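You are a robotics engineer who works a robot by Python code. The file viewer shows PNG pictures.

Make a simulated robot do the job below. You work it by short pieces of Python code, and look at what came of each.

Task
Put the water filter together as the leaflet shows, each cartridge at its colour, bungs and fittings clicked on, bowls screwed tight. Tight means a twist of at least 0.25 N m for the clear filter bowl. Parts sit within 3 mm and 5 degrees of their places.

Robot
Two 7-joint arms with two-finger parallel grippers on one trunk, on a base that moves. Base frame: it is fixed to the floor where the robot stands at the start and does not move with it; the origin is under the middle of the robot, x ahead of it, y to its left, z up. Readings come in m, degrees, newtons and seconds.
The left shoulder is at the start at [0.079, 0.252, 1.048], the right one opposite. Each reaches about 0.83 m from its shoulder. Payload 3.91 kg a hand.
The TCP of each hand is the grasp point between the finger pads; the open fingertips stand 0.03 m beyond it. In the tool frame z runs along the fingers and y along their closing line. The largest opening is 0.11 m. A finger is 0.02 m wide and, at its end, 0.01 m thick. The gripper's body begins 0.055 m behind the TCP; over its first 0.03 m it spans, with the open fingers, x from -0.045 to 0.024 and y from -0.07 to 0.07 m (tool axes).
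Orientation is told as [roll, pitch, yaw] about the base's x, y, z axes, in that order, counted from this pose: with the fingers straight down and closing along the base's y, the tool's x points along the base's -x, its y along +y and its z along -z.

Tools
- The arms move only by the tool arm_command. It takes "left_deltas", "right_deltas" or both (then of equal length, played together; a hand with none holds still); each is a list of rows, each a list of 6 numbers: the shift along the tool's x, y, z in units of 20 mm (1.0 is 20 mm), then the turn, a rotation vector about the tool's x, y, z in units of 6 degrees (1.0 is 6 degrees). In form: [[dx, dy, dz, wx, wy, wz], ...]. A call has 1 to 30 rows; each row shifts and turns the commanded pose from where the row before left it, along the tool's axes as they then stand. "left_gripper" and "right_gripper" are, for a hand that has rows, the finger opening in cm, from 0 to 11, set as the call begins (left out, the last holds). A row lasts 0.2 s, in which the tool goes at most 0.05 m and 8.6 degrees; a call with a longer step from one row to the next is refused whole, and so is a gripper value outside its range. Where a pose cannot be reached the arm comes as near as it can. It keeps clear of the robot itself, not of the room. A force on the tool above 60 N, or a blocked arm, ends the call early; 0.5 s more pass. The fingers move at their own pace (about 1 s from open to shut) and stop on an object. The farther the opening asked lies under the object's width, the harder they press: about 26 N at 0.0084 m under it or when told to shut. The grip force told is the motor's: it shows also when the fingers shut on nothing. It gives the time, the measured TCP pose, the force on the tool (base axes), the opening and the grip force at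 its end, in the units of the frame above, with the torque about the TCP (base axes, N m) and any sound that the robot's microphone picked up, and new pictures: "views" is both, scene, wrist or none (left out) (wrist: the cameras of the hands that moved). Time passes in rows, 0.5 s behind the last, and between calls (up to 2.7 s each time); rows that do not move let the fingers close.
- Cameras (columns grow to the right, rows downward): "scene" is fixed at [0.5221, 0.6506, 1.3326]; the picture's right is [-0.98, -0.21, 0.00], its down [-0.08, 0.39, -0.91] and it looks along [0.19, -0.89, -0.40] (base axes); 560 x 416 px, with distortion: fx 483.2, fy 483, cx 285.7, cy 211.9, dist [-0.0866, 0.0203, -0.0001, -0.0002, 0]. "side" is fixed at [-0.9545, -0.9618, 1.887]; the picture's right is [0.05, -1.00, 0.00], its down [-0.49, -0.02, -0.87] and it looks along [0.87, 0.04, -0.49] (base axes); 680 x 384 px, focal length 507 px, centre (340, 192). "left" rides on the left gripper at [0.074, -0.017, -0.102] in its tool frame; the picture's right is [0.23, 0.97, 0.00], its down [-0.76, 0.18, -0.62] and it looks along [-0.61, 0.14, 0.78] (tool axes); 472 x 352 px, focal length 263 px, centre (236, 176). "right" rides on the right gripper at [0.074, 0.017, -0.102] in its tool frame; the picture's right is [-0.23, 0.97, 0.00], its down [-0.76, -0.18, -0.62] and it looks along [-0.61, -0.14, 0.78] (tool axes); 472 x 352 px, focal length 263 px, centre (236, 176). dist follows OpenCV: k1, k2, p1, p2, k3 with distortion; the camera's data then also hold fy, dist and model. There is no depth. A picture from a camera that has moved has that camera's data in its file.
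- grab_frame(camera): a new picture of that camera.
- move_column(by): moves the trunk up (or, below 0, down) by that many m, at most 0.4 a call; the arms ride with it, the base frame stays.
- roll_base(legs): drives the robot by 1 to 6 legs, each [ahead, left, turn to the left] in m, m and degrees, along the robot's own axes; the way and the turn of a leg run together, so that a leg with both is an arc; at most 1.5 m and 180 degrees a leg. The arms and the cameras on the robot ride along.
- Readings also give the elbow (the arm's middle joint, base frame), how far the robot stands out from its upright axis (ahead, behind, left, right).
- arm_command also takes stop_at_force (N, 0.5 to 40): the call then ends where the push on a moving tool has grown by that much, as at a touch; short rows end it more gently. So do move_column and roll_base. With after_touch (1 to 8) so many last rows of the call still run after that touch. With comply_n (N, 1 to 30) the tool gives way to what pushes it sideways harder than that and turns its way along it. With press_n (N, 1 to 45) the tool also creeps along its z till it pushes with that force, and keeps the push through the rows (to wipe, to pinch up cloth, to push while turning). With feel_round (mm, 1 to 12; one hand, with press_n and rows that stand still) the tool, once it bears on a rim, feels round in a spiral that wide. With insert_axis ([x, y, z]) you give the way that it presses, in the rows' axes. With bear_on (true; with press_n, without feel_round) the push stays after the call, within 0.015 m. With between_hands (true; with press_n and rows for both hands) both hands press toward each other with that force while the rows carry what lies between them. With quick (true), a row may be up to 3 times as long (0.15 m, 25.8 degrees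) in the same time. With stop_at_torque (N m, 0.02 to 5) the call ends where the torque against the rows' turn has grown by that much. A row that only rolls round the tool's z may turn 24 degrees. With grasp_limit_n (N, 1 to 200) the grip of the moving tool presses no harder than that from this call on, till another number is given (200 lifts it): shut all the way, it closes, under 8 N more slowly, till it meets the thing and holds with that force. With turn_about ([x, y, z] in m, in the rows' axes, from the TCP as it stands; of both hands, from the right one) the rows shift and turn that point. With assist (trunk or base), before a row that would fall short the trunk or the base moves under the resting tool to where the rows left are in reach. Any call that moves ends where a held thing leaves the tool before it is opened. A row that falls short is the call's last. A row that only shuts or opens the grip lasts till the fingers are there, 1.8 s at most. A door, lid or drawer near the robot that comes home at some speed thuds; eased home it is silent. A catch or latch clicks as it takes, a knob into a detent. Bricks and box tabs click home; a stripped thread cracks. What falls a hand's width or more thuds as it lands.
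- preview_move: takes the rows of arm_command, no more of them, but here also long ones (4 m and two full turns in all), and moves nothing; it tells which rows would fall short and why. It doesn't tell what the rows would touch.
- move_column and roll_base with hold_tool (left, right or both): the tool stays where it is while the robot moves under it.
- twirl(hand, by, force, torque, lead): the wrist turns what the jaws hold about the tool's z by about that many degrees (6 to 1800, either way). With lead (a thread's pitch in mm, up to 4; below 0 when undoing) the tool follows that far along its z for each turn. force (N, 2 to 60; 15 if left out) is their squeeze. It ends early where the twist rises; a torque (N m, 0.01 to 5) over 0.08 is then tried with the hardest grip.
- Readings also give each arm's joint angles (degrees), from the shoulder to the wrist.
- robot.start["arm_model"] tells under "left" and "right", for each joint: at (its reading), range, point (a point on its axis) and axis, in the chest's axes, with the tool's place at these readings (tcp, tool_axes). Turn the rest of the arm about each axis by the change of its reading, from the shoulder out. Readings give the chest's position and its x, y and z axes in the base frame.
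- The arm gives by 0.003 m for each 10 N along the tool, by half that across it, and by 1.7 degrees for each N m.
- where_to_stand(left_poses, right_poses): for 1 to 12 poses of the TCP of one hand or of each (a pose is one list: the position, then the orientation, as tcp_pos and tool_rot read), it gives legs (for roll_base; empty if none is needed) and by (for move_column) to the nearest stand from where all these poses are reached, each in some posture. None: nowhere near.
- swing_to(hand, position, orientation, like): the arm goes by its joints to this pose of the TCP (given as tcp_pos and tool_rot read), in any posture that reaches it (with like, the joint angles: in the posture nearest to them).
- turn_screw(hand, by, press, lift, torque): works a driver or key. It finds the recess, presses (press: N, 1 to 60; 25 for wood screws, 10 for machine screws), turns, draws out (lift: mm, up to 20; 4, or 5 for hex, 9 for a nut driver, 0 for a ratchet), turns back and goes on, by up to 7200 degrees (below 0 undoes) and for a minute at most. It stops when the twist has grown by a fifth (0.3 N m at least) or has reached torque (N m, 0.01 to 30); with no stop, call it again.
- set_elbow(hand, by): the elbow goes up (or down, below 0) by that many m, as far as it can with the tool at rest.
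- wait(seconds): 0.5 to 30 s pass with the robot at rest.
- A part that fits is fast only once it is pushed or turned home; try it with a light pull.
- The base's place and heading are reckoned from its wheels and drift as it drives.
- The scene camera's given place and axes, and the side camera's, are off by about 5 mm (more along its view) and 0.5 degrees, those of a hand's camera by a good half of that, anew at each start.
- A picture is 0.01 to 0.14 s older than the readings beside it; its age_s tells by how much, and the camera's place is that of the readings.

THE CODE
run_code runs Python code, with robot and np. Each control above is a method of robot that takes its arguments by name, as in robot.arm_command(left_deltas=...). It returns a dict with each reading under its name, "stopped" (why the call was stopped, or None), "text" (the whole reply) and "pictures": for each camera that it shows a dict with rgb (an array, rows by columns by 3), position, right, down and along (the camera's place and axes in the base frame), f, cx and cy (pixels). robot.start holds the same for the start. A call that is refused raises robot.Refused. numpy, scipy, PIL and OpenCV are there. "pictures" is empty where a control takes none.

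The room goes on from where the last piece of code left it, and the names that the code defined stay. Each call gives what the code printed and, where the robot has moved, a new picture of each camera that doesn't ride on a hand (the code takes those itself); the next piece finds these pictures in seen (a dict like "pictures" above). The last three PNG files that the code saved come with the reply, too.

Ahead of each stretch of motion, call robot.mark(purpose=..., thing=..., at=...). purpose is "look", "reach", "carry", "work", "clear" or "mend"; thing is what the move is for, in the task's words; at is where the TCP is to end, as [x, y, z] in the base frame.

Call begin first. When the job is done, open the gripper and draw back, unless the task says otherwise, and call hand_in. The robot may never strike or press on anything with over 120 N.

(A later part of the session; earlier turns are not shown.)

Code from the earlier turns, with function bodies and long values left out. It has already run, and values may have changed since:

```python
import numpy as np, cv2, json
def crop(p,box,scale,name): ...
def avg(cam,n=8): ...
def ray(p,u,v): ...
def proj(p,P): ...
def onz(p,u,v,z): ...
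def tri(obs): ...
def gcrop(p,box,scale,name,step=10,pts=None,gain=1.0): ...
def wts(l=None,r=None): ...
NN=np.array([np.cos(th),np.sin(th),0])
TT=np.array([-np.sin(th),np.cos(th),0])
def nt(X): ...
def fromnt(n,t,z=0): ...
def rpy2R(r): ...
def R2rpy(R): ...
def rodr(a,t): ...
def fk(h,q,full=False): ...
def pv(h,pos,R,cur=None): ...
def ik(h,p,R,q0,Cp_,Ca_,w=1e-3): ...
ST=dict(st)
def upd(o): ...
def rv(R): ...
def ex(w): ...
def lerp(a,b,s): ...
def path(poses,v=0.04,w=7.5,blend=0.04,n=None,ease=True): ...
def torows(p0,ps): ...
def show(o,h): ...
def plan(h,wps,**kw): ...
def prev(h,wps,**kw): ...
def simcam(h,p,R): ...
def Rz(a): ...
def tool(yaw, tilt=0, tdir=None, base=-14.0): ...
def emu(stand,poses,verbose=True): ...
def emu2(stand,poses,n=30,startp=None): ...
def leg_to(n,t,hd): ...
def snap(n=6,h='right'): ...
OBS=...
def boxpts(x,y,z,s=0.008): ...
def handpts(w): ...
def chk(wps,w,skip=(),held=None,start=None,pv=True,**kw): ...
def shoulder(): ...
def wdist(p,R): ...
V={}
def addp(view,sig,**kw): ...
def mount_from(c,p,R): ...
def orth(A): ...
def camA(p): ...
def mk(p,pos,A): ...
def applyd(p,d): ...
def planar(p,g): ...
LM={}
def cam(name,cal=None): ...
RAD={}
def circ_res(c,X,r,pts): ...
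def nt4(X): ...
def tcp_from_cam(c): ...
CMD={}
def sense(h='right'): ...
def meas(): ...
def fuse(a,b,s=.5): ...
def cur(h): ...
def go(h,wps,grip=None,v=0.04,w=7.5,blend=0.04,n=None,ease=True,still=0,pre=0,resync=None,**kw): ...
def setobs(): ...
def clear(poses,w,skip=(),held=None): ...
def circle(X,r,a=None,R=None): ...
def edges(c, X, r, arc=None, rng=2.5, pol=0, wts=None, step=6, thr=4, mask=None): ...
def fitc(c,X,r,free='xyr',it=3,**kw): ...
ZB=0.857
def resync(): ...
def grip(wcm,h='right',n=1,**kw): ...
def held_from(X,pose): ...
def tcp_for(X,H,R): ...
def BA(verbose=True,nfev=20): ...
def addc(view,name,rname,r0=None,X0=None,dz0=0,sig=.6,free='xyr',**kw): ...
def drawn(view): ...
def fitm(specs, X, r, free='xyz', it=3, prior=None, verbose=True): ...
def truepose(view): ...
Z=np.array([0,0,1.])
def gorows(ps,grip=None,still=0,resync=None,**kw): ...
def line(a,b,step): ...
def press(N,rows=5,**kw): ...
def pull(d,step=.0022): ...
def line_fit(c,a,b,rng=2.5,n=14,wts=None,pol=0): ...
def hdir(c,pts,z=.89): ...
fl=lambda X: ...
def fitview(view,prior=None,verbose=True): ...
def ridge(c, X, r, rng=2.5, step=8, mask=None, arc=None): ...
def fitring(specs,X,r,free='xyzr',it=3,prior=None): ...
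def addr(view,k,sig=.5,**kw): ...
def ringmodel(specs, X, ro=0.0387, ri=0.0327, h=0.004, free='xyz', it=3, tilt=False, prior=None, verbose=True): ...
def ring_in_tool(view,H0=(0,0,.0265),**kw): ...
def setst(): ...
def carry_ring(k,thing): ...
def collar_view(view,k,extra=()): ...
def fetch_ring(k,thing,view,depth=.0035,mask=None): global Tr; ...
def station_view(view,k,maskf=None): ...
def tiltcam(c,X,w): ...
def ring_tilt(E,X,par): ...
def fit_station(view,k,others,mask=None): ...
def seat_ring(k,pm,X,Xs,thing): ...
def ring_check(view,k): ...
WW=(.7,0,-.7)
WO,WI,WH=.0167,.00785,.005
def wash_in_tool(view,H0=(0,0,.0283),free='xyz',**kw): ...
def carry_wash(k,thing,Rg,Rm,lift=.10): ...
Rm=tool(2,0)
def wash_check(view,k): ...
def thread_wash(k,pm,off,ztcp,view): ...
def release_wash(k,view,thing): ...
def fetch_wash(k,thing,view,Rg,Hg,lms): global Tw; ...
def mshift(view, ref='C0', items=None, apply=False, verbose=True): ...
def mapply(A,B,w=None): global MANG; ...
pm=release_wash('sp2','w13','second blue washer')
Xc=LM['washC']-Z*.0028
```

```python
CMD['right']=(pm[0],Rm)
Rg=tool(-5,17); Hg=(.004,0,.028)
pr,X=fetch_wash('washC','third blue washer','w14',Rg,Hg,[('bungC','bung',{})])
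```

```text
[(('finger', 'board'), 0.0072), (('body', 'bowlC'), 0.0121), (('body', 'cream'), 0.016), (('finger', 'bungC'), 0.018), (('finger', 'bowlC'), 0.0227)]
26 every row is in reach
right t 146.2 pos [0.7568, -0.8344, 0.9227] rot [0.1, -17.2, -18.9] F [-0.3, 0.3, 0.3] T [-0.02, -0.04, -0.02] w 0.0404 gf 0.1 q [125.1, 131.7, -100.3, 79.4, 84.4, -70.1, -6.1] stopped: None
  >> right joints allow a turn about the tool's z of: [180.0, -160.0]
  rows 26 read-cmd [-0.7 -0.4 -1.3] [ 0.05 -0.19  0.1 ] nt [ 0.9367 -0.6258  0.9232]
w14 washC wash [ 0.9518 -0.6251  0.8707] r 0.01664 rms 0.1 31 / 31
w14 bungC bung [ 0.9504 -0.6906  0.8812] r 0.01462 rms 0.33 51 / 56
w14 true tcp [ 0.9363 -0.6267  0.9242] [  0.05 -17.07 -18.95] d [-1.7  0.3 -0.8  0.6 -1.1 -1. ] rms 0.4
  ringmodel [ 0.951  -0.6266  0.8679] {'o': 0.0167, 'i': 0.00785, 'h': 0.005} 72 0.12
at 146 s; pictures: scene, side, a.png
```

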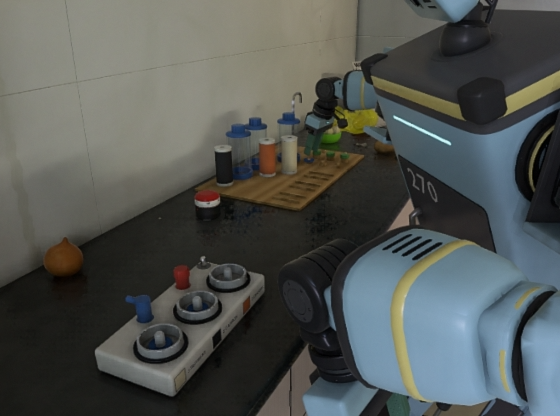

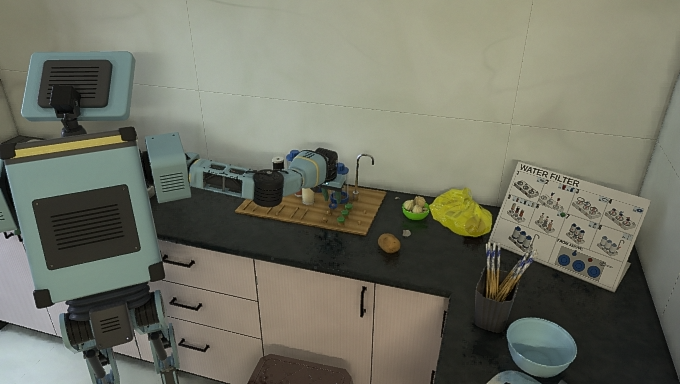

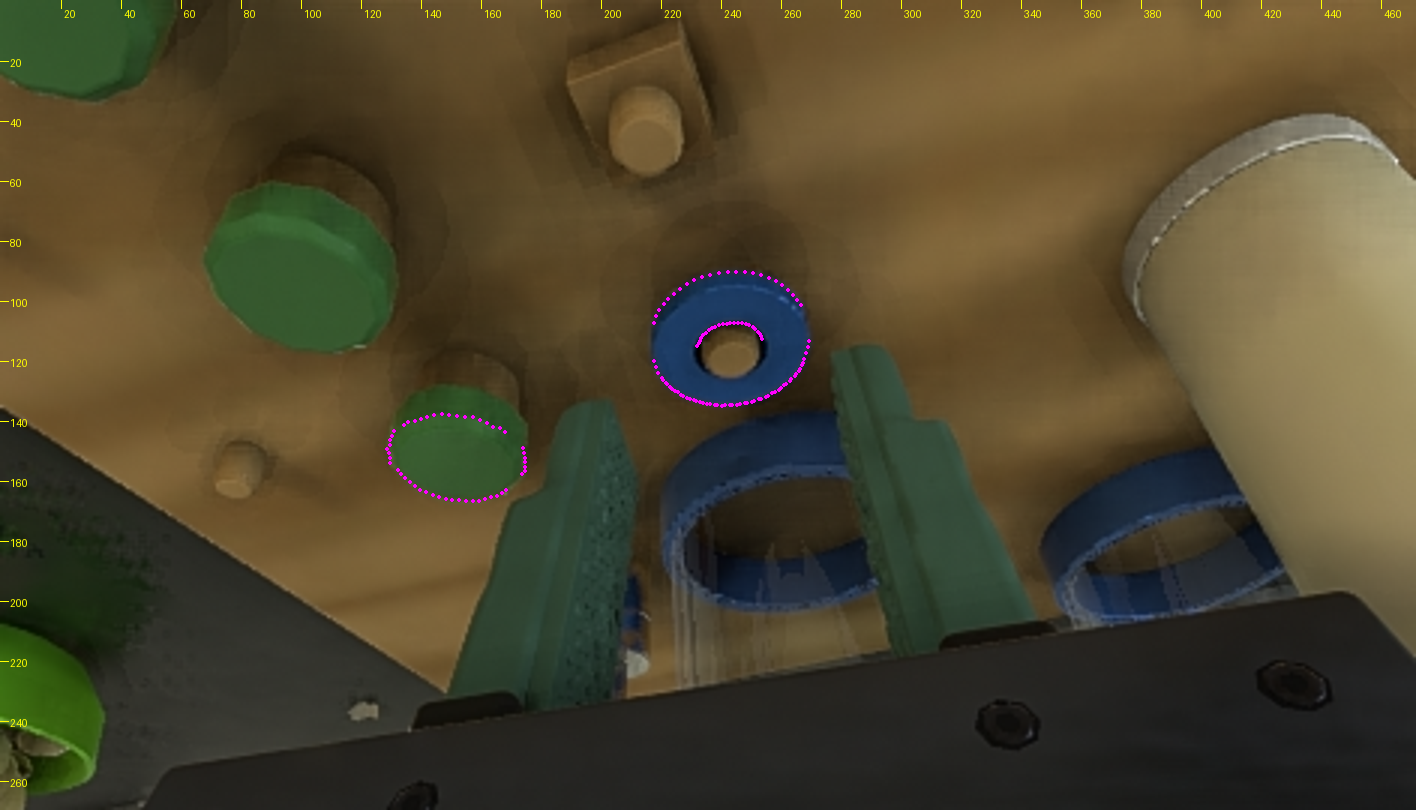

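```python
CMD['right']=(pr[0],Rg); Tw=X-Rg@np.array(Hg)
a=(Tw-Rg[:,2]*.008,Rg); o=gorows(line(cur('right'),a,.009)+line(a,(Tw,Rg),.004))
V['w15']=snap(); H,_,E=wash_in_tool('w15',H0=Hg,rng=4,use=(0,1,2))
assert abs(H[1])<.002 and H[2]<.030
o=grip(0)
V['w16']=snap(); Hw,X,E=wash_in_tool('w16',H0=H,rng=3,use=(0,1,2)); ring_tilt(E,X,dict(o=WO,i=WI,h=WH))
gcrop(V['w16'],(170,70,320,200),5,'c.png',gain=1.5)
assert abs(ST['right_grip_width']-.032)<.003
Rm=tool(2,17); p0=cur('right')[0]; above=tcp_for(LM['sp3']+Z*.008,Hw,Rm)
ps=line(cur('right'),(p0+Z*.012,Rg),.006)
wps=[(fromnt(0.88,-0.61,1.02),Rg),(fromnt(0.87,-0.4,1.05),tool(-3,15)),(fromnt(0.90,-0.12,1.04),tool(0,15)),(above+Z*.06,Rm),(above+Z*.012,Rm)]
print(clear(path([ps[-1]]+wps,v=.012,blend=.08),0.034))
ps+=path([ps[-1]]+wps,v=.047,blend=.08); ps+=line(ps[-1],(above,Rm),.006)
t=robot.preview_move(right_deltas=torows(cur('right'),ps))['text']; print(len(ps),t)
if 'every' in t:
    robot.mark(purpose='carry',thing='third blue washer',at=fl(tcp_for(LM['sp3']-Z*.002,Hw,Rm))); gorows(ps)
    pm,X=wash_check('w17','sp3')
```

```text
right t 147.5 pos [0.7668, -0.8363, 0.8964] rot [0.1, -17.2, -19.0] F [0.3, 0.7, 0.3] T [-0.01, 0.01, 0.0] w 0.0404 gf 0.0 q [127.7, 129.7, -105.6, 76.1, 84.3, -66.5, -6.7] stopped: None
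  >> right joints allow a turn about the tool's z of: [180.0, -160.0]
  rows 5 read-cmd [-0.4  0.8  0.2] [ 0.09 -0.2   0.06] nt [ 0.9463 -0.6255  0.896 ]
  ringmodel [ 0.9512 -0.6256  0.8666] {'o': 0.0167, 'i': 0.00785, 'h': 0.005} 72 0.09
  washer in tool [ 3.71 -0.2  29.24]
right t 148.5 pos [0.7667, -0.8346, 0.8959] rot [0.1, -17.2, -19.0] F [-0.1, -0.3, 0.1] T [0.01, -0.03, 0.01] w 0.0333 gf 9.5 q [127.7, 129.7, -105.6, 76.0, 84.3, -66.5, -6.7] stopped: None
  >> right joints allow a turn about the tool's z of: [180.0, -160.0]
  ringmodel [ 0.9516 -0.6252  0.8669] {'o': 0.0167, 'i': 0.00785, 'h': 0.005} 72 0.12
  washer in tool [ 3.73 -0.15 28.95]
  with tilt [ 0.9518 -0.6252  0.8668] tilt about n,t deg [ 0.02 -0.17] 0.11
[(('body', 'bowlC'), 0.0151), (('body', 'cream'), 0.0166), (('finger', 's3'), 0.0172), (('finger', 'bungC'), 0.0227), (('finger', 'bowlC'), 0.0248)]
26 every row is in reach
right t 154.1 pos [0.7639, -0.0264, 0.9505] rot [0.2, -17.2, -12.1] F [-0.3, -0.5, 0.8] T [-0.02, 0.01, 0.0] w 0.0332 gf 9.3 q [111.6, 26.2, -94.0, 116.6, 72.7, -97.4, 129.1] stopped: None
  >> right joints allow a turn about the tool's z of: [50.0, -300.0]
  rows 26 read-cmd [-0.3  1.6 -0.8] [ 0.08 -0.22 -0.08] nt [0.7478 0.1593 0.9509]
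  ringmodel [0.7548 0.1594 0.9212] {'o': 0.0167, 'i': 0.00785, 'h': 0.005} 84 0.16
true [0.7482 0.1596 0.9516] cmd [0.7481 0.1577 0.9517] hand only [0.0017 0.0017 0.0063] by grasp [0.0002 0.0019 0.008 ]
at 154 s; pictures: scene, side, c.png, a.png, b.png
```

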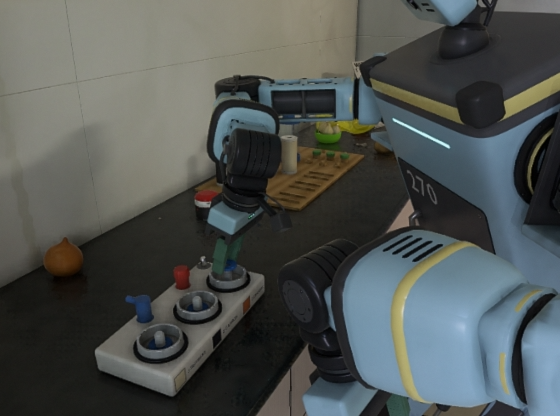

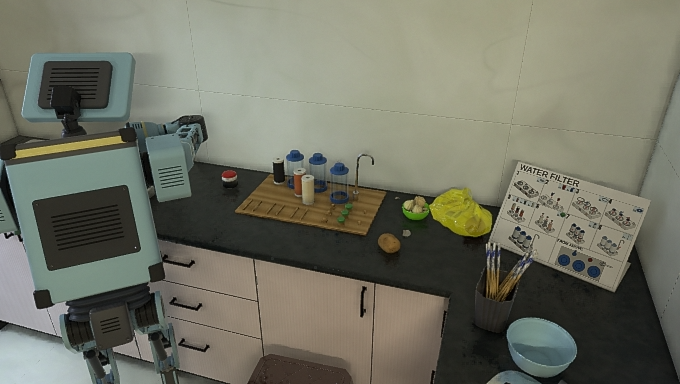

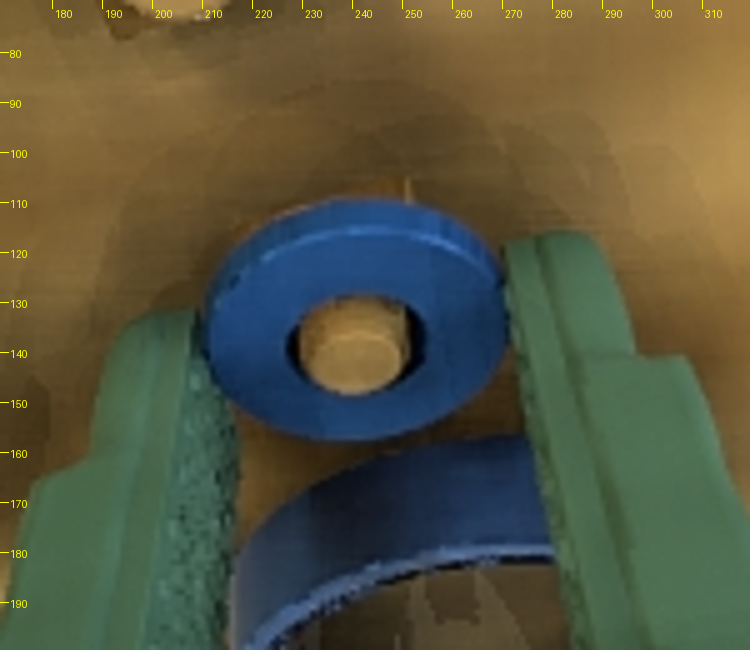

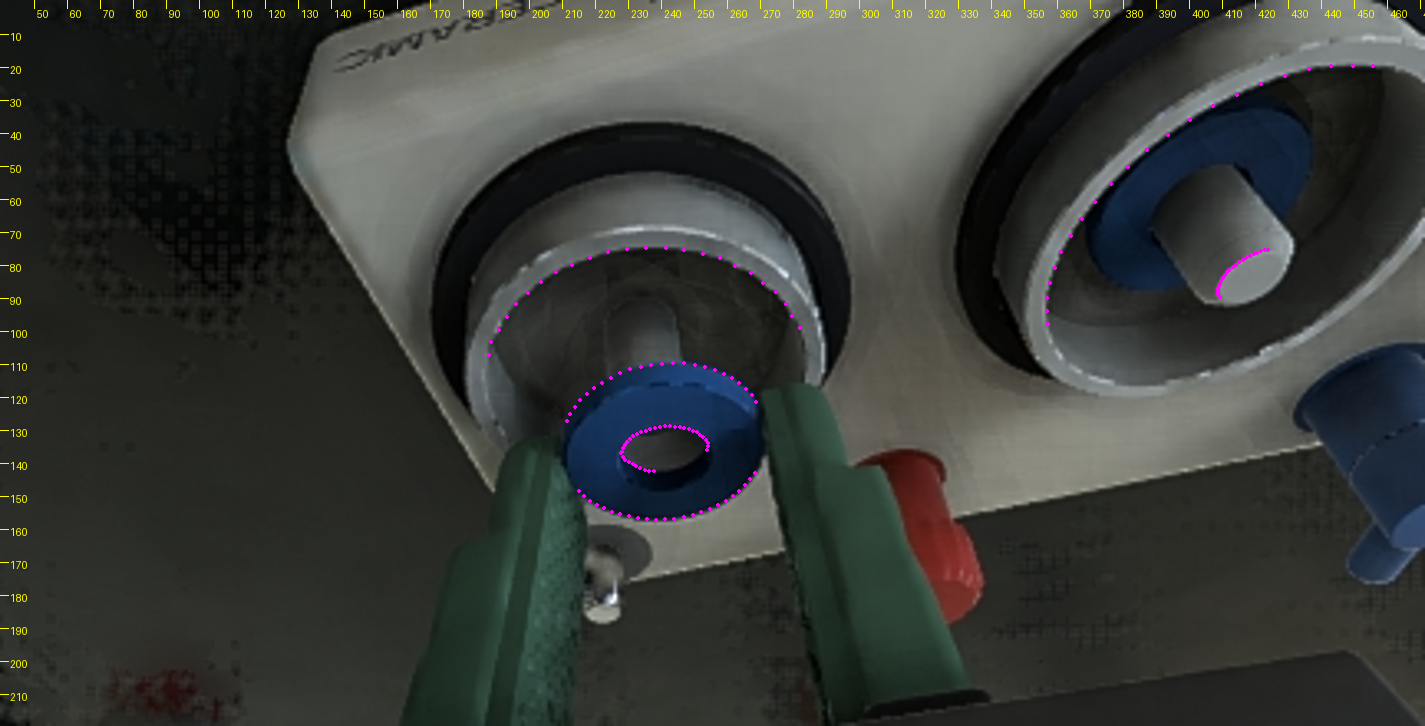

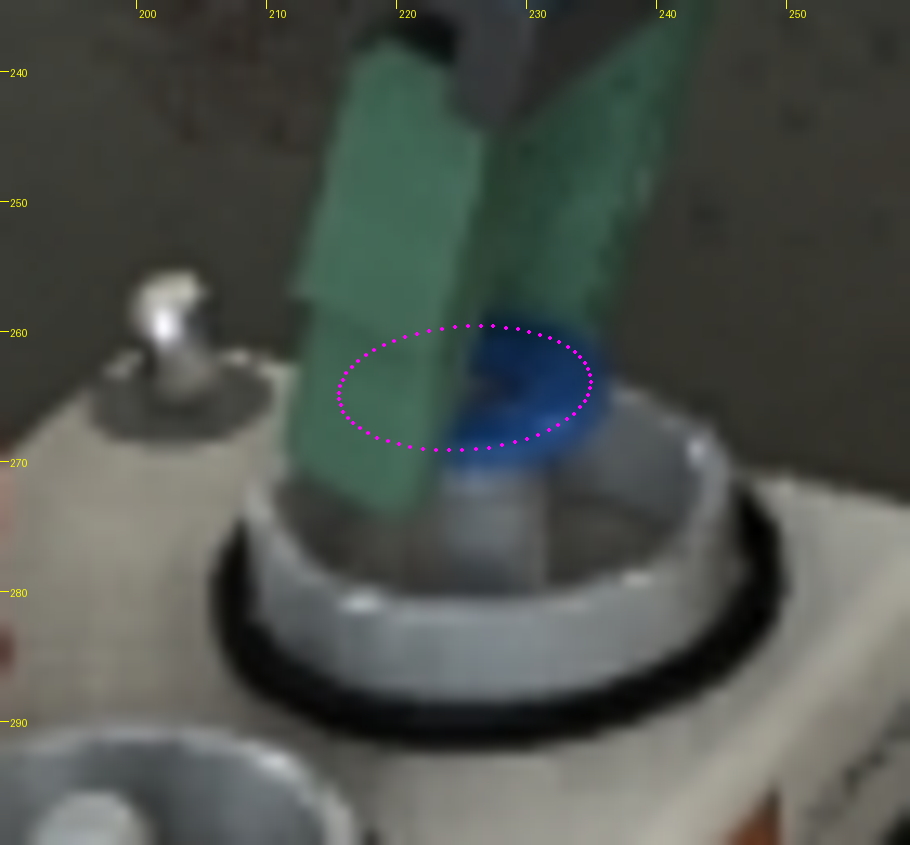

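```python
o=thread_wash('sp3',pm,fromnt(.0,.0014),.9418,'w18')
for it in range(2):
    addc('w18','sp3','coli|dcol',pol=1,arc=(-55,55),rng=3.5 if it==0 else 2,free='xy')
    addc('w18','sp2','coli|dcol',pol=1,arc=(-70,70),rng=3.5 if it==0 else 2,free='xy')
    pm=fitview('w18',prior=(cur('right')[0],.0015))
print(nt4(pm[0]+pm[1]@Hw-LM['sp3']))
```

```text
right t 156.0 pos [0.7635, -0.027, 0.9421] rot [0.0, -17.2, -12.0] F [-0.4, 0.3, 0.3] T [-0.01, 0.02, -0.02] w 0.0332 gf 9.6 q [110.6, 26.4, -94.7, 116.8, 71.5, -96.8, 129.2] stopped: stopped in row 5 (right hand): the force on the tool changed by as much as was asked; the commanded pose now lies on the row's line, as far along as the tool got
  >> right joints allow a turn about the tool's z of: [50.0, -300.0]
  >> stopped in row 5 (right hand): the force on the tool changed by as much as was asked; the commanded pose now lies on the row's line, as far along as the tool got
  rows 5 read-cmd [-0.5 -0.   0.7] [-0.04 -0.25 -0.01] nt [0.7477 0.1582 0.9425]
w18 sp3 coli|dcol [0.7534 0.1576 0.9073] r 0.02835 rms 0.14 19 / 19
w18 sp2 coli|dcol [0.7472 0.2555 0.9073] r 0.02835 rms 0.16 21 / 21
w18 true tcp [0.7483 0.1579 0.942 ] [  0.08 -17.3  -12.1 ] d [ 0.1 -0.5  0.7  0.2 -0.4  1.1] rms 0.2
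w18 sp3 coli|dcol [0.7531 0.1577 0.9073] r 0.02835 rms 0.09 19 / 19
w18 sp2 coli|dcol [0.747  0.2552 0.9073] r 0.02835 rms 0.1 21 / 21
w18 true tcp [0.7483 0.1579 0.942 ] [  0.07 -17.3  -12.1 ] d [ 0.1 -0.5  0.7  0.2 -0.4  1.1] rms 0.2
[ 0.0003  0.0002 -0.0016]
at 156 s; pictures: scene, side, a.png, b.png
```

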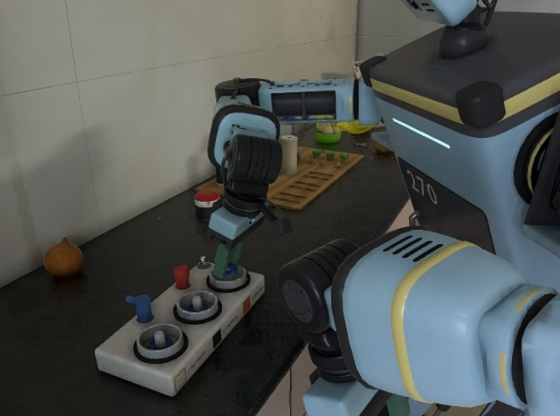

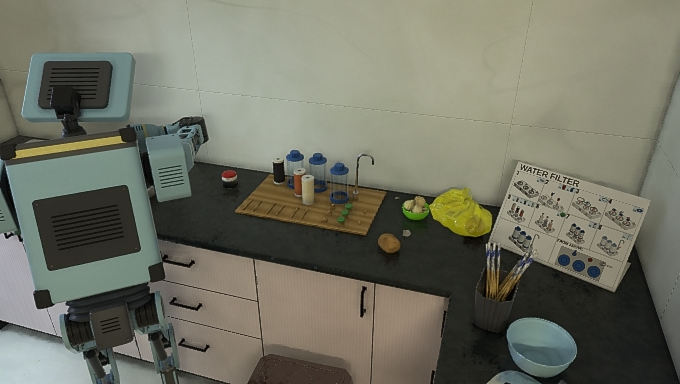

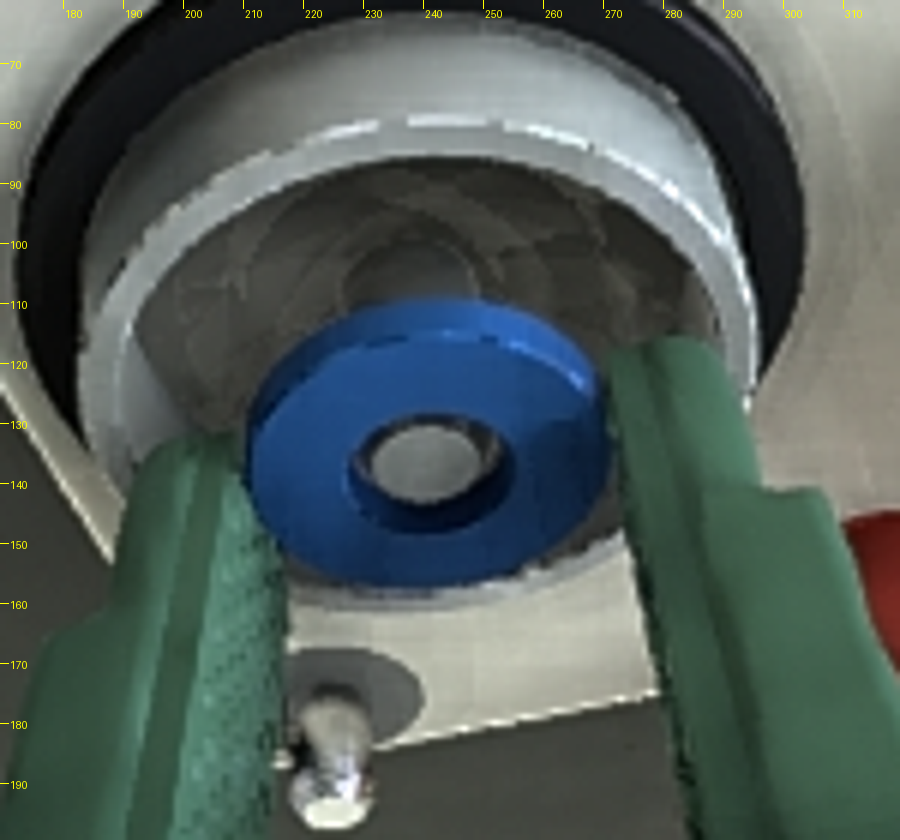

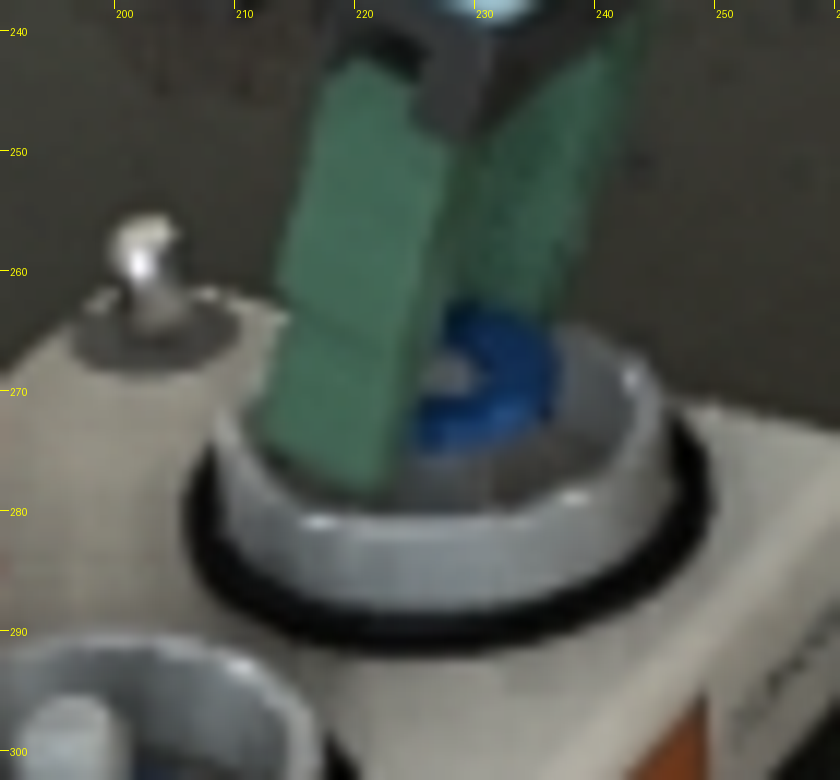

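```python
pm=release_wash('sp3','w19','third blue washer')
def plane_from_line(c,a,b):
    o,d1=ray(c,*a); _,d2=ray(c,*b); n=np.cross(d1,d2); return n/np.linalg.norm(n),o
for z in(.84,.845,.85):
    print(z,[nt4(onz(cam('R1'),u,v,z)) for u,v in[(0,148.5),(226,225.5)]],[nt4(onz(cam('C0'),u,v,z)) for u,v in[(0,287.5),(100,234)]])
c=cam('a1'); Xb,r,pts,rms,n=fitc(c,np.r_[LM['cream'][:2],ZB],.0242,free='zr',arc=(-70,70),rng=4); print('cream foot',nt4(Xb),r,rms)
c=cam('w14'); Xb,r,pts,rms,n=fitc(c,np.r_[LM['cream'][:2],ZB],.0242,free='xy',arc=(-70,70),rng=4); print('cream foot',nt4(Xb),r,rms)
print([nt4(LM[k]) for k in('cream','orange','black','bowlA','bowlB','bowlC')])
```

```text
right t 156.6 pos [0.7636, -0.0269, 0.9423] rot [0.0, -17.2, -12.0] F [0.1, 1.0, -0.4] T [-0.03, 0.0, -0.02] w 0.0404 gf 0.2 q [110.6, 26.4, -94.6, 116.8, 71.5, -96.8, 129.2] stopped: None
  >> right joints allow a turn about the tool's z of: [50.0, -300.0]
w19 sp3 coli|dcol [0.7533 0.1575 0.9073] r 0.02835 rms 0.16 19 / 19
w19 sp3 sptop [0.7532 0.1574 0.9149] r 0.00487 rms 0.28 27 / 31
w19 true tcp [0.7479 0.1581 0.9428] [  0.05 -17.32 -12.04] d [ 0.2 -0.2 -0.2 -0.2  0.2  0. ] rms 0.47
w19 sp3 coli|dcol [0.7531 0.1578 0.9073] r 0.02835 rms 0.16 19 / 19
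w19 sp3 sptop [0.7529 0.1577 0.9149] r 0.00487 rms 0.28 27 / 30
w19 true tcp [0.7479 0.1581 0.9428] [  0.05 -17.32 -12.04] d [ 0.2 -0.2 -0.2 -0.2  0.2  0. ] rms 0.47
  ringmodel [0.753  0.1577 0.8996] {'o': 0.0167, 'i': 0.00785, 'h': 0.005} 5 0.07
0.84 [array([ 1.1838, -0.2819,  0.84  ]), array([1.1799, 0.2189, 0.84  ])] [array([1.1815, 0.3176, 0.84  ]), array([1.1854, 0.0517, 0.84  ])]
0.845 [array([ 1.1785, -0.2787,  0.845 ]), array([1.1746, 0.2164, 0.845 ])] [array([1.173 , 0.3221, 0.845 ]), array([1.1768, 0.0589, 0.845 ])]
0.85 [array([ 1.1732, -0.2755,  0.85  ]), array([1.1694, 0.214 , 0.85  ])] [array([1.1645, 0.3265, 0.85  ]), array([1.1682, 0.0661, 0.85  ])]
cream foot [ 0.9666 -0.5165  0.8585] 0.023556812969629796 0.318475682319554
cream foot [ 0.9686 -0.5165  0.857 ] 0.0242 0.15416645499297518
[array([ 0.9666, -0.5165,  0.9675]), array([ 1.0145, -0.4609,  0.9675]), array([ 1.0872, -0.3356,  0.9675]), array([ 1.0839, -0.416 ,  1.0133]), array([ 1.0854, -0.5158,  1.0133]), array([ 1.0253, -0.6283,  1.0133])]
at 157 s; pictures: scene, side, a.png, b.png
```

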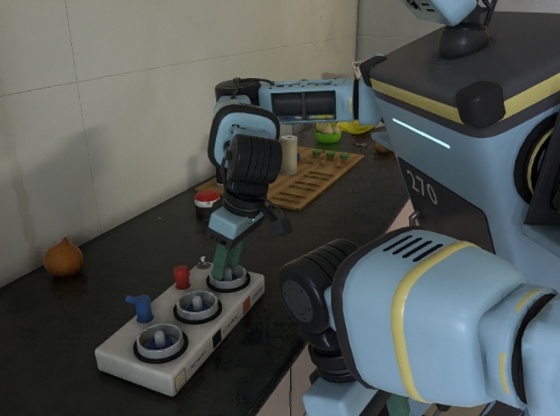

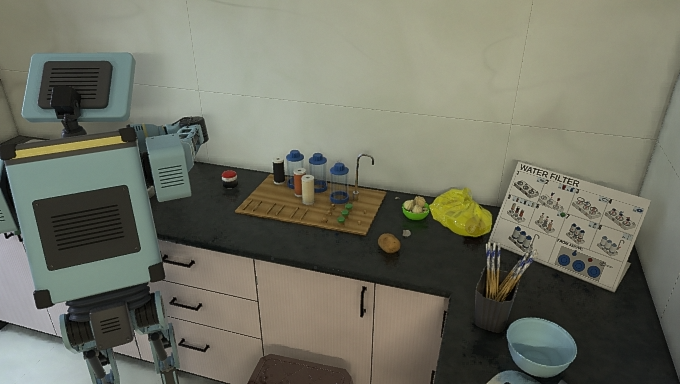

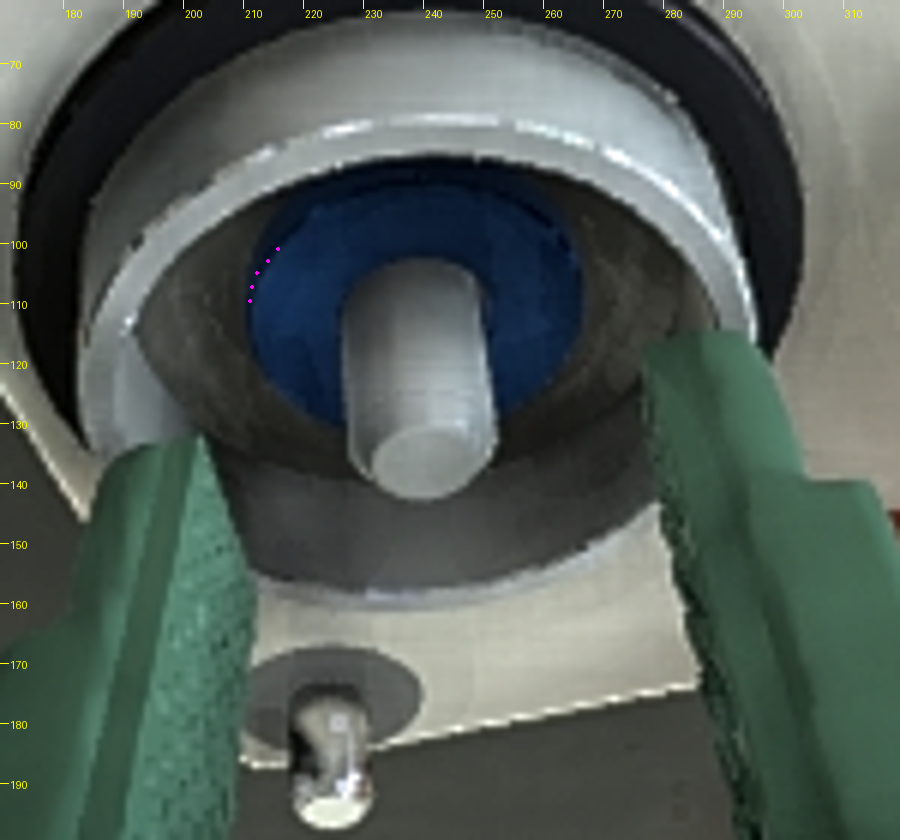

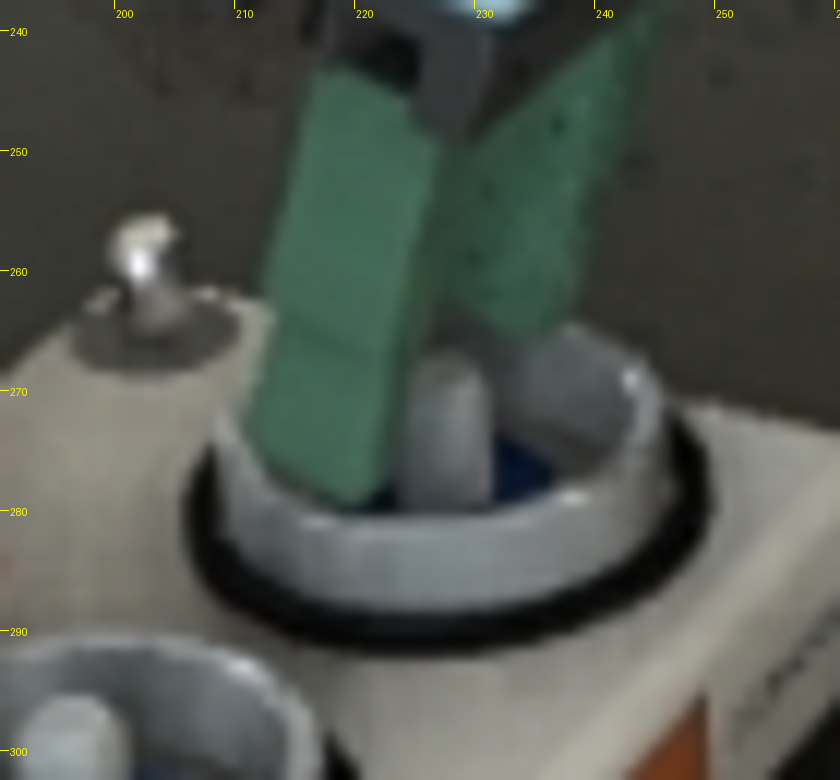

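```python
X,par,E=ringmodel([(cam('w19'),dict(rng=3,wts=WW,use=(1,2)))],np.r_[LM['sp3'][:2],.894],WO,WI,WH,free='z')
import inspect
WALL=1.172
def clear(poses,w,skip=(),held=None,n=5):
    hp=handpts(w); res={}
    if held is not None: hp['held']=held
    for p,R in poses:
        for k,pts in hp.items():
            W=p+pts@R.T; n_=W@NN; t_=W@TT; z_=W[:,2]
            for name,(nn,t,r,zt) in OBS.items():
                if name in skip: continue
                dr=np.hypot(n_-nn,t_-t)-r; dz=z_-zt
                d=np.where((dr<0)&(dz<0),np.maximum(dr,dz),np.hypot(np.maximum(dr,0),np.maximum(dz,0))).min()
                res[(k,name)]=min(res.get((k,name),9),d)
            res[(k,'wall')]=min(res.get((k,'wall'),9),(WALL-n_).min())
            if 'board' not in skip: res[(k,'board')]=min(res.get((k,'board'),9),(z_-ZB).min())
    return [(k,round(float(v),4)) for k,v in sorted(res.items(),key=lambda kv:kv[1])[:n]]
def handpts(w):
    return {'finger':np.vstack([boxpts((-.01,.01),sorted((s*w/2,s*(w/2+.01))),(0.01,.031),.004) for s in(1,-1)]+[boxpts((-.011,.011),sorted((s*w/2,s*(w/2+.017))),(-.055,0.012),.005) for s in(1,-1)]),
       'body':np.vstack([boxpts((-.026,.026),(-.072,.072),(-.12,-.055)),boxpts((-.05,-.02),(-.04,.04),(-.12,-.055))]),
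       'cam':boxpts((.055,.1),(-.005,.04),(-.135,-.088)),
       'wrist':boxpts((-.05,.05),(-.05,.05),(-.24,-.12),.015)}
for k in('cream','orange','black'):
  best=[]
  for yaw in range(-90,61,10):
    for tilt in(0,10,20):
        Rg=tool(yaw,tilt); T=LM[k]-Z*.022-Rg[:,2]*.014
        cl=clear([(T,Rg),(T-Rg[:,2]*.04,Rg)],.06,(k,)+(('cream',) if k!='cream' else ())+(('black',) if k=='orange' else ()),n=2); best.append((cl[0][1],yaw,tilt,round(wdist(T,Rg),3),cl))
  print(k)
  for b in sorted(best,key=lambda b:-b[0])[:4]+[b for b in sorted(best,key=lambda b:-b[0]) if b[2]==0][:3]: print('  ',b)
```

```text
ringmodel [0.753  0.1577 0.893 ] {'o': 0.0167, 'i': 0.00785, 'h': 0.005} 37 0.67
cream
   (0.0259, 20, 10, np.float64(0.498), [(('body', 'bowlC'), 0.0259), (('finger', 'orange'), 0.0263)])
   (0.0242, 30, 0, np.float64(0.516), [(('body', 'bowlC'), 0.0242), (('body', 'bowlB'), 0.0256)])
   (0.0239, 20, 20, np.float64(0.482), [(('finger', 'orange'), 0.0239), (('body', 'bowlC'), 0.0282)])
   (0.0236, 20, 0, np.float64(0.516), [(('body', 'bowlC'), 0.0236), (('finger', 'orange'), 0.0282)])
   (0.0242, 30, 0, np.float64(0.516), [(('body', 'bowlC'), 0.0242), (('body', 'bowlB'), 0.0256)])
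   (0.0236, 20, 0, np.float64(0.516), [(('body', 'bowlC'), 0.0236), (('finger', 'orange'), 0.0282)])
   (0.0226, 40, 0, np.float64(0.516), [(('body', 'bowlC'), 0.0226), (('body', 'bowlB'), 0.0245)])
orange
   (0.0144, 0, 20, np.float64(0.467), [(('finger', 'bowlA'), 0.0144), (('finger', 'bowlB'), 0.0176)])
   (0.0141, 0, 10, np.float64(0.495), [(('body', 'bowlAk'), 0.0141), (('finger', 'bowlA'), 0.0168)])
   (0.0134, 10, 10, np.float64(0.499), [(('finger', 'bowlB'), 0.0134), (('body', 'bowlBk'), 0.0162)])
   (0.0122, 10, 20, np.float64(0.474), [(('finger', 'bowlB'), 0.0122), (('finger', 'bowlA'), 0.0209)])
   (0.0051, 10, 0, np.float64(0.526), [(('body', 'bowlAk'), 0.0051), (('body', 'bowlBk'), 0.0073)])
   (0.0029, -20, 0, np.float64(0.526), [(('body', 'bowlAk'), 0.0029), (('finger', 'bowlA'), 0.0032)])
   (0.0013, 20, 0, np.float64(0.526), [(('body', 'bowlBk'), 0.0013), (('finger', 'bowlB'), 0.0067)])
black
   (0.0169, -70, 20, np.float64(0.512), [(('body', 'wall'), 0.0169), (('finger', 'bowlA'), 0.0192)])
   (0.0138, -80, 20, np.float64(0.524), [(('body', 'wall'), 0.0138), (('finger', 'bowlA'), 0.0247)])
   (0.0129, -60, 20, np.float64(0.502), [(('finger', 'bowlA'), 0.0129), (('body', 'wall'), 0.0221)])
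   (0.0128, -90, 10, np.float64(0.54), [(('body', 'wall'), 0.0128), (('body', 'bowlAk'), 0.0237)])
   (0.0127, 50, 0, np.float64(0.547), [(('finger', 'bowlA'), 0.0127), (('body', 'wall'), 0.013)])
   (0.0096, -90, 0, np.float64(0.547), [(('body', 'bowlAk'), 0.0096), (('body', 'wall'), 0.0128)])
   (0.0095, 60, 0, np.float64(0.547), [(('body', 'wall'), 0.0095), (('wrist', 'wall'), 0.0165)])
at 157 s; pictures: none, as the robot has not moved
```

```python
CH=.1095; CR=.0242
def sweep(wps,endp=None,w=.06,skip=(),held=None,first=(),v=.047,blend=.08,skipn=2,do=True,mark=None,**kw):
    ps=list(first); s=ps[-1] if ps else cur('right')
    print('clear',clear(path([s]+wps+([endp] if endp else []),v=.012,blend=blend)[skipn:],w,skip,held))
    ps+=path([s]+wps,v=v,blend=blend)
    if endp: ps+=line(ps[-1],endp,.006)
    t=robot.preview_move(right_deltas=torows(cur('right'),ps))['text'] if len(ps)<=30 else 'too long'; print(len(ps),t)
    if 'every' in t and do:
        if mark: robot.mark(purpose=mark[0],thing=mark[1],at=fl(mark[2]))
        return gorows(ps,**kw)
CMD['right']=(pm[0],Rm); p0=pm[0]
Rg=tool(20,0); Tc=LM['cream']-Z*.008; pre=Tc+Z*.052
wps=[(p0+Z*.09,Rm),(fromnt(0.89,-0.12,1.05),tool(8,8)),(fromnt(0.90,-0.46,1.05),tool(18,2)),(pre+Z*.035,Rg),(pre+Z*.012,Rg)]
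o=sweep(wps,(pre,Rg),mark=('reach','cream cartridge',Tc),grip=5.8,grasp_limit_n=200)
def cart_top(view,k,X0=None,prior=None):
    if prior is not None: fitview(view,prior=(prior,.001),verbose=False)
    c=cam(view); X0=LM[k] if X0 is None else X0
    Xh,r,E1=fitm([(c,dict(rng=5,pol=1))],X0,RAD['carthole'],free='xy')
    Xo,r,E2=fitm([(c,dict(rng=3,arc=(120,240)))],Xh,CR,free='xy')
    return Xh,np.vstack(E1+E2)
V['c1']=snap(); Xh,pts=cart_top('c1','cream',prior=pre)
pr=truepose('c1'); print(nt4(pr[0]),nt4(pre))
Xb,r,pts2,rms,n=fitc(cam('c1'),np.r_[Xh[:2],ZB+.001],CR,free='xy',arc=(-70,70),rng=4); print('foot',nt4(Xb),rms)
gcrop(V['c1'],(0,0,472,270),3,'a.png',step=20,pts=np.vstack([pts,pts2]))
```

```text
clear [(('finger', 'cream'), 0.0127), (('finger', 's3'), 0.0256), (('finger', 'orange'), 0.0314), (('finger', 's2'), 0.0352), (('finger', 'bowlC'), 0.0386)]
21 every row is in reach
right t 161.2 pos [0.8135, -0.7359, 1.0114] rot [0.0, -0.2, 5.8] F [-0.5, 0.5, -0.4] T [-0.03, 0.01, -0.01] w 0.058 gf 0.2 q [111.0, 118.4, -83.4, 84.3, 90.9, -94.1, -13.1] stopped: None
  >> right joints allow a turn about the tool's z of: [180.0, -150.0]
  rows 21 read-cmd [ 0.5 -0.   0. ] [ 0.04 -0.2  -0.16] nt [ 0.967  -0.5165  1.0116]
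  fit [ 0.967  -0.5144  0.9675] r 0.00745 [(60, 0.24)]
  fit [ 0.9673 -0.5144  0.9675] r 0.0242 [(21, 0.08)]
[ 0.9666 -0.5162  1.0116] [ 0.9666 -0.5165  1.0115]
foot [ 0.9676 -0.5145  0.858 ] 0.18930120328376604
at 161 s; pictures: scene, side, a.png
```

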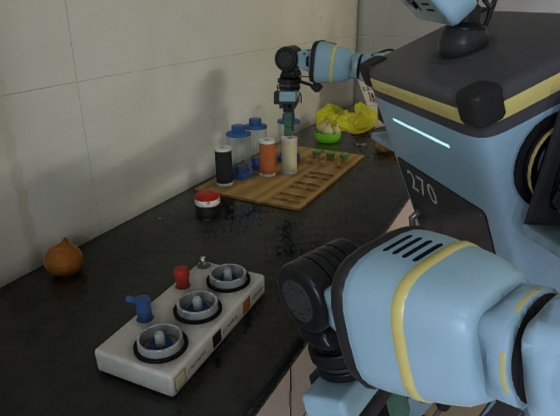

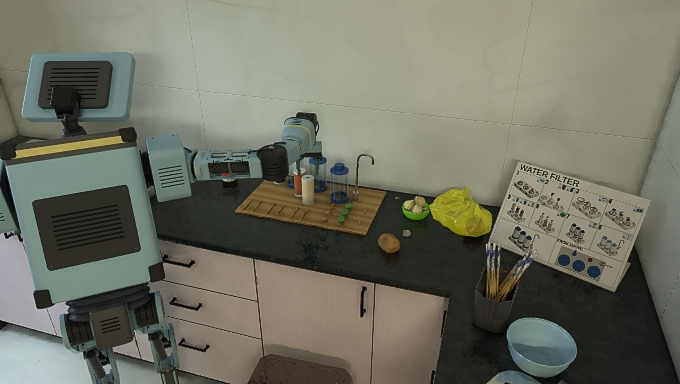

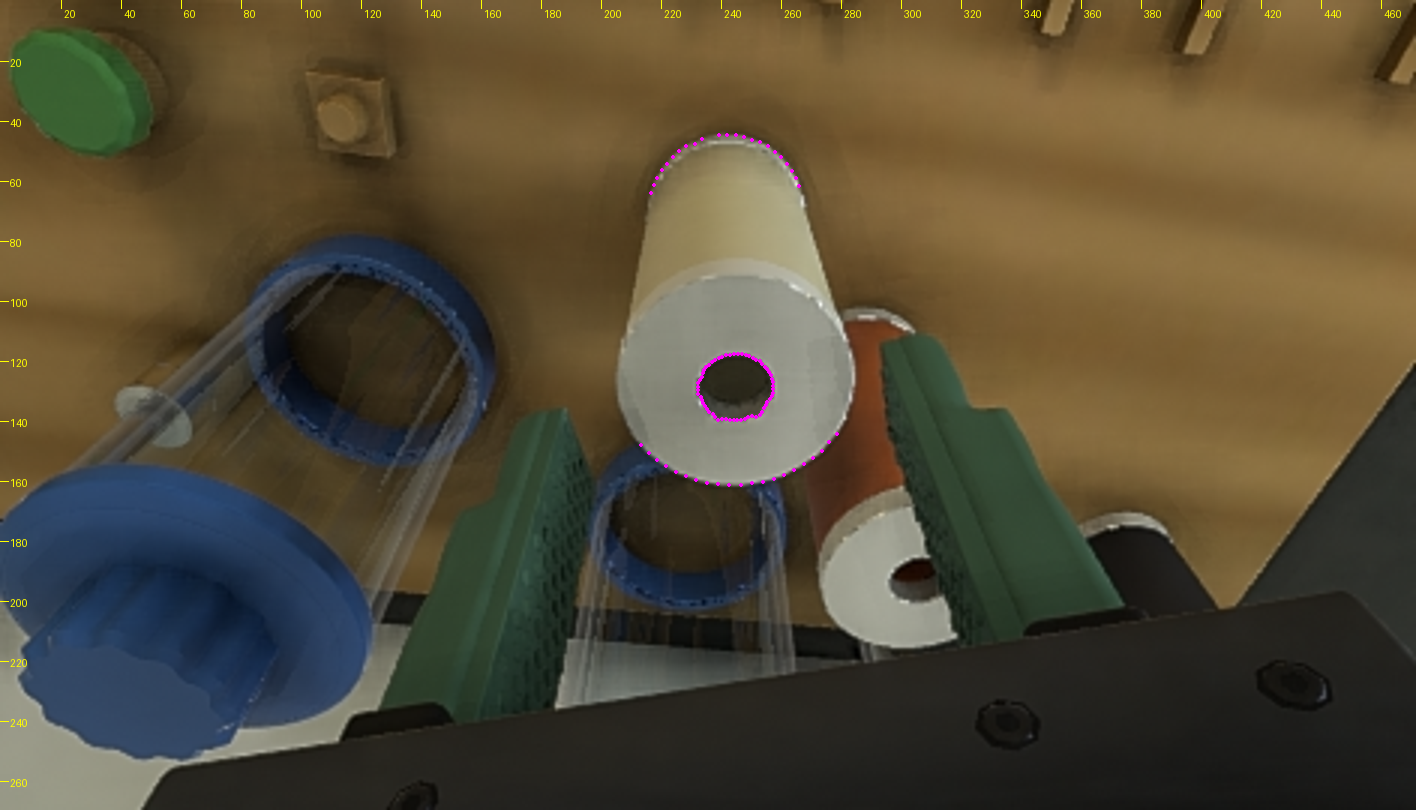

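```python
print({k:np.round(nt4(v),4) for k,v in LM.items()})
print(RAD if 'RAD' in globals() else None)
```

```text
{'b_bl': array([ 1.1415, -0.2627,  0.8573]), 'b_br': array([ 1.1488, -0.7965,  0.8546]), 'b_fl': array([ 0.8134, -0.2671,  0.8546]), 'b_fr': array([ 0.8175, -0.7958,  0.8576]), 'black': array([ 1.0872, -0.3356,  0.9675]), 'bluespot': array([0.8075, 0.3106, 0.8911]), 'bowlA': array([ 1.0839, -0.416 ,  1.0133]), 'bowlB': array([ 1.0854, -0.5158,  1.0133]), 'bowlC': array([ 1.0253, -0.6283,  1.0133]), 'bungA': array([ 0.8514, -0.6915,  0.8812]), 'bungB': array([ 0.901 , -0.6911,  0.8812]), 'bungC': array([ 0.9505, -0.6911,  0.8812]), 'cream': array([ 0.9666, -0.5165,  0.9675]), 'elbow': array([ 0.8713, -0.7558,  0.8944]), 'greyspot': array([0.8225, 0.1339, 0.8911]), 'jar': array([ 1.0069, -0.1403,  0.9022]), 'lblack': array([0.6946, 0.2767, 0.8711]), 'lcream': array([0.6879, 0.3747, 0.8708]), 'lorange': array([0.7013, 0.179 , 0.8708]), 'orange': array([ 1.0145, -0.4609,  0.9675]), 'red': array([ 0.9513, -0.7562,  0.892 ]), 'redspot': array([0.814 , 0.2072, 0.8911]), 'ringA': array([ 0.9601, -0.3307,  0.8598]), 'ringB': array([ 0.8667, -0.3163,  0.8667]), 'ringC': array([ 0.8672, -0.4158,  0.8667]), 'sp1': array([0.741 , 0.3525, 0.9149]), 'sp2': array([0.747 , 0.2552, 0.9149]), 'sp3': array([0.753 , 0.1577, 0.9149]), 'tapfl': array([ 1.0404, -0.6919,  0.8922]), 'taptip': array([ 1.0421, -0.7576,  1.026 ]), 'taptop': array([ 1.0398, -0.7243,  1.0641]), 'washA': array([ 0.8643, -0.5348,  0.8697]), 'washB': array([ 0.851 , -0.6273,  0.8707]), 'washC': array([ 0.9505, -0.6266,  0.8707]), 'orange_old': array([ 0.9673, -0.4163,  0.9675]), 'washA_c': array([ 0.8645, -0.5347,  0.8653])}
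{'red': np.float64(0.011346996683857748), 'elbow': np.float64(0.01144529313197371), 'bung': np.float64(0.014624829718137446), 'tapfl': np.float64(0.011404804076995827), 'cart': np.float64(0.024162014885346875), 'carthole': np.float64(0.007447792572848707), 'wash': np.float64(0.01663609712415979), 'washhole': np.float64(0.007824102295182333), 'spot': np.float64(0.013290194894669453), 'dcol': np.float64(-0.0075809691729568545), 'coli': np.float64(0.02835435892771179), 'colo': np.float64(0.03203308868726327), 'dred': np.float64(-0.03413572891068324), 'redfoot': np.float64(0.011112877459122978), 'delb': np.float64(-0.03520380417816082), 'elbowfoot': np.float64(0.011170891239001658), 'sptop': np.float64(0.004869311388724122), 'ring': np.float64(0.035757183902312785)}
at 161 s; pictures: none, as the robot has not moved
```

```python
gcrop(cam('c1'),(0,0,472,352),2,'a.png',step=40)
V['C_now']=avg('scene',8); V['S_now']=avg('side',8)
gcrop(cam('C_now'),(0,0,560,416),2,'b.png',step=40)
gcrop(cam('S_now'),(0,0,680,384),2,'c.png',step=40)
```

```text
at 161 s; pictures: a.png, b.png, c.png
```

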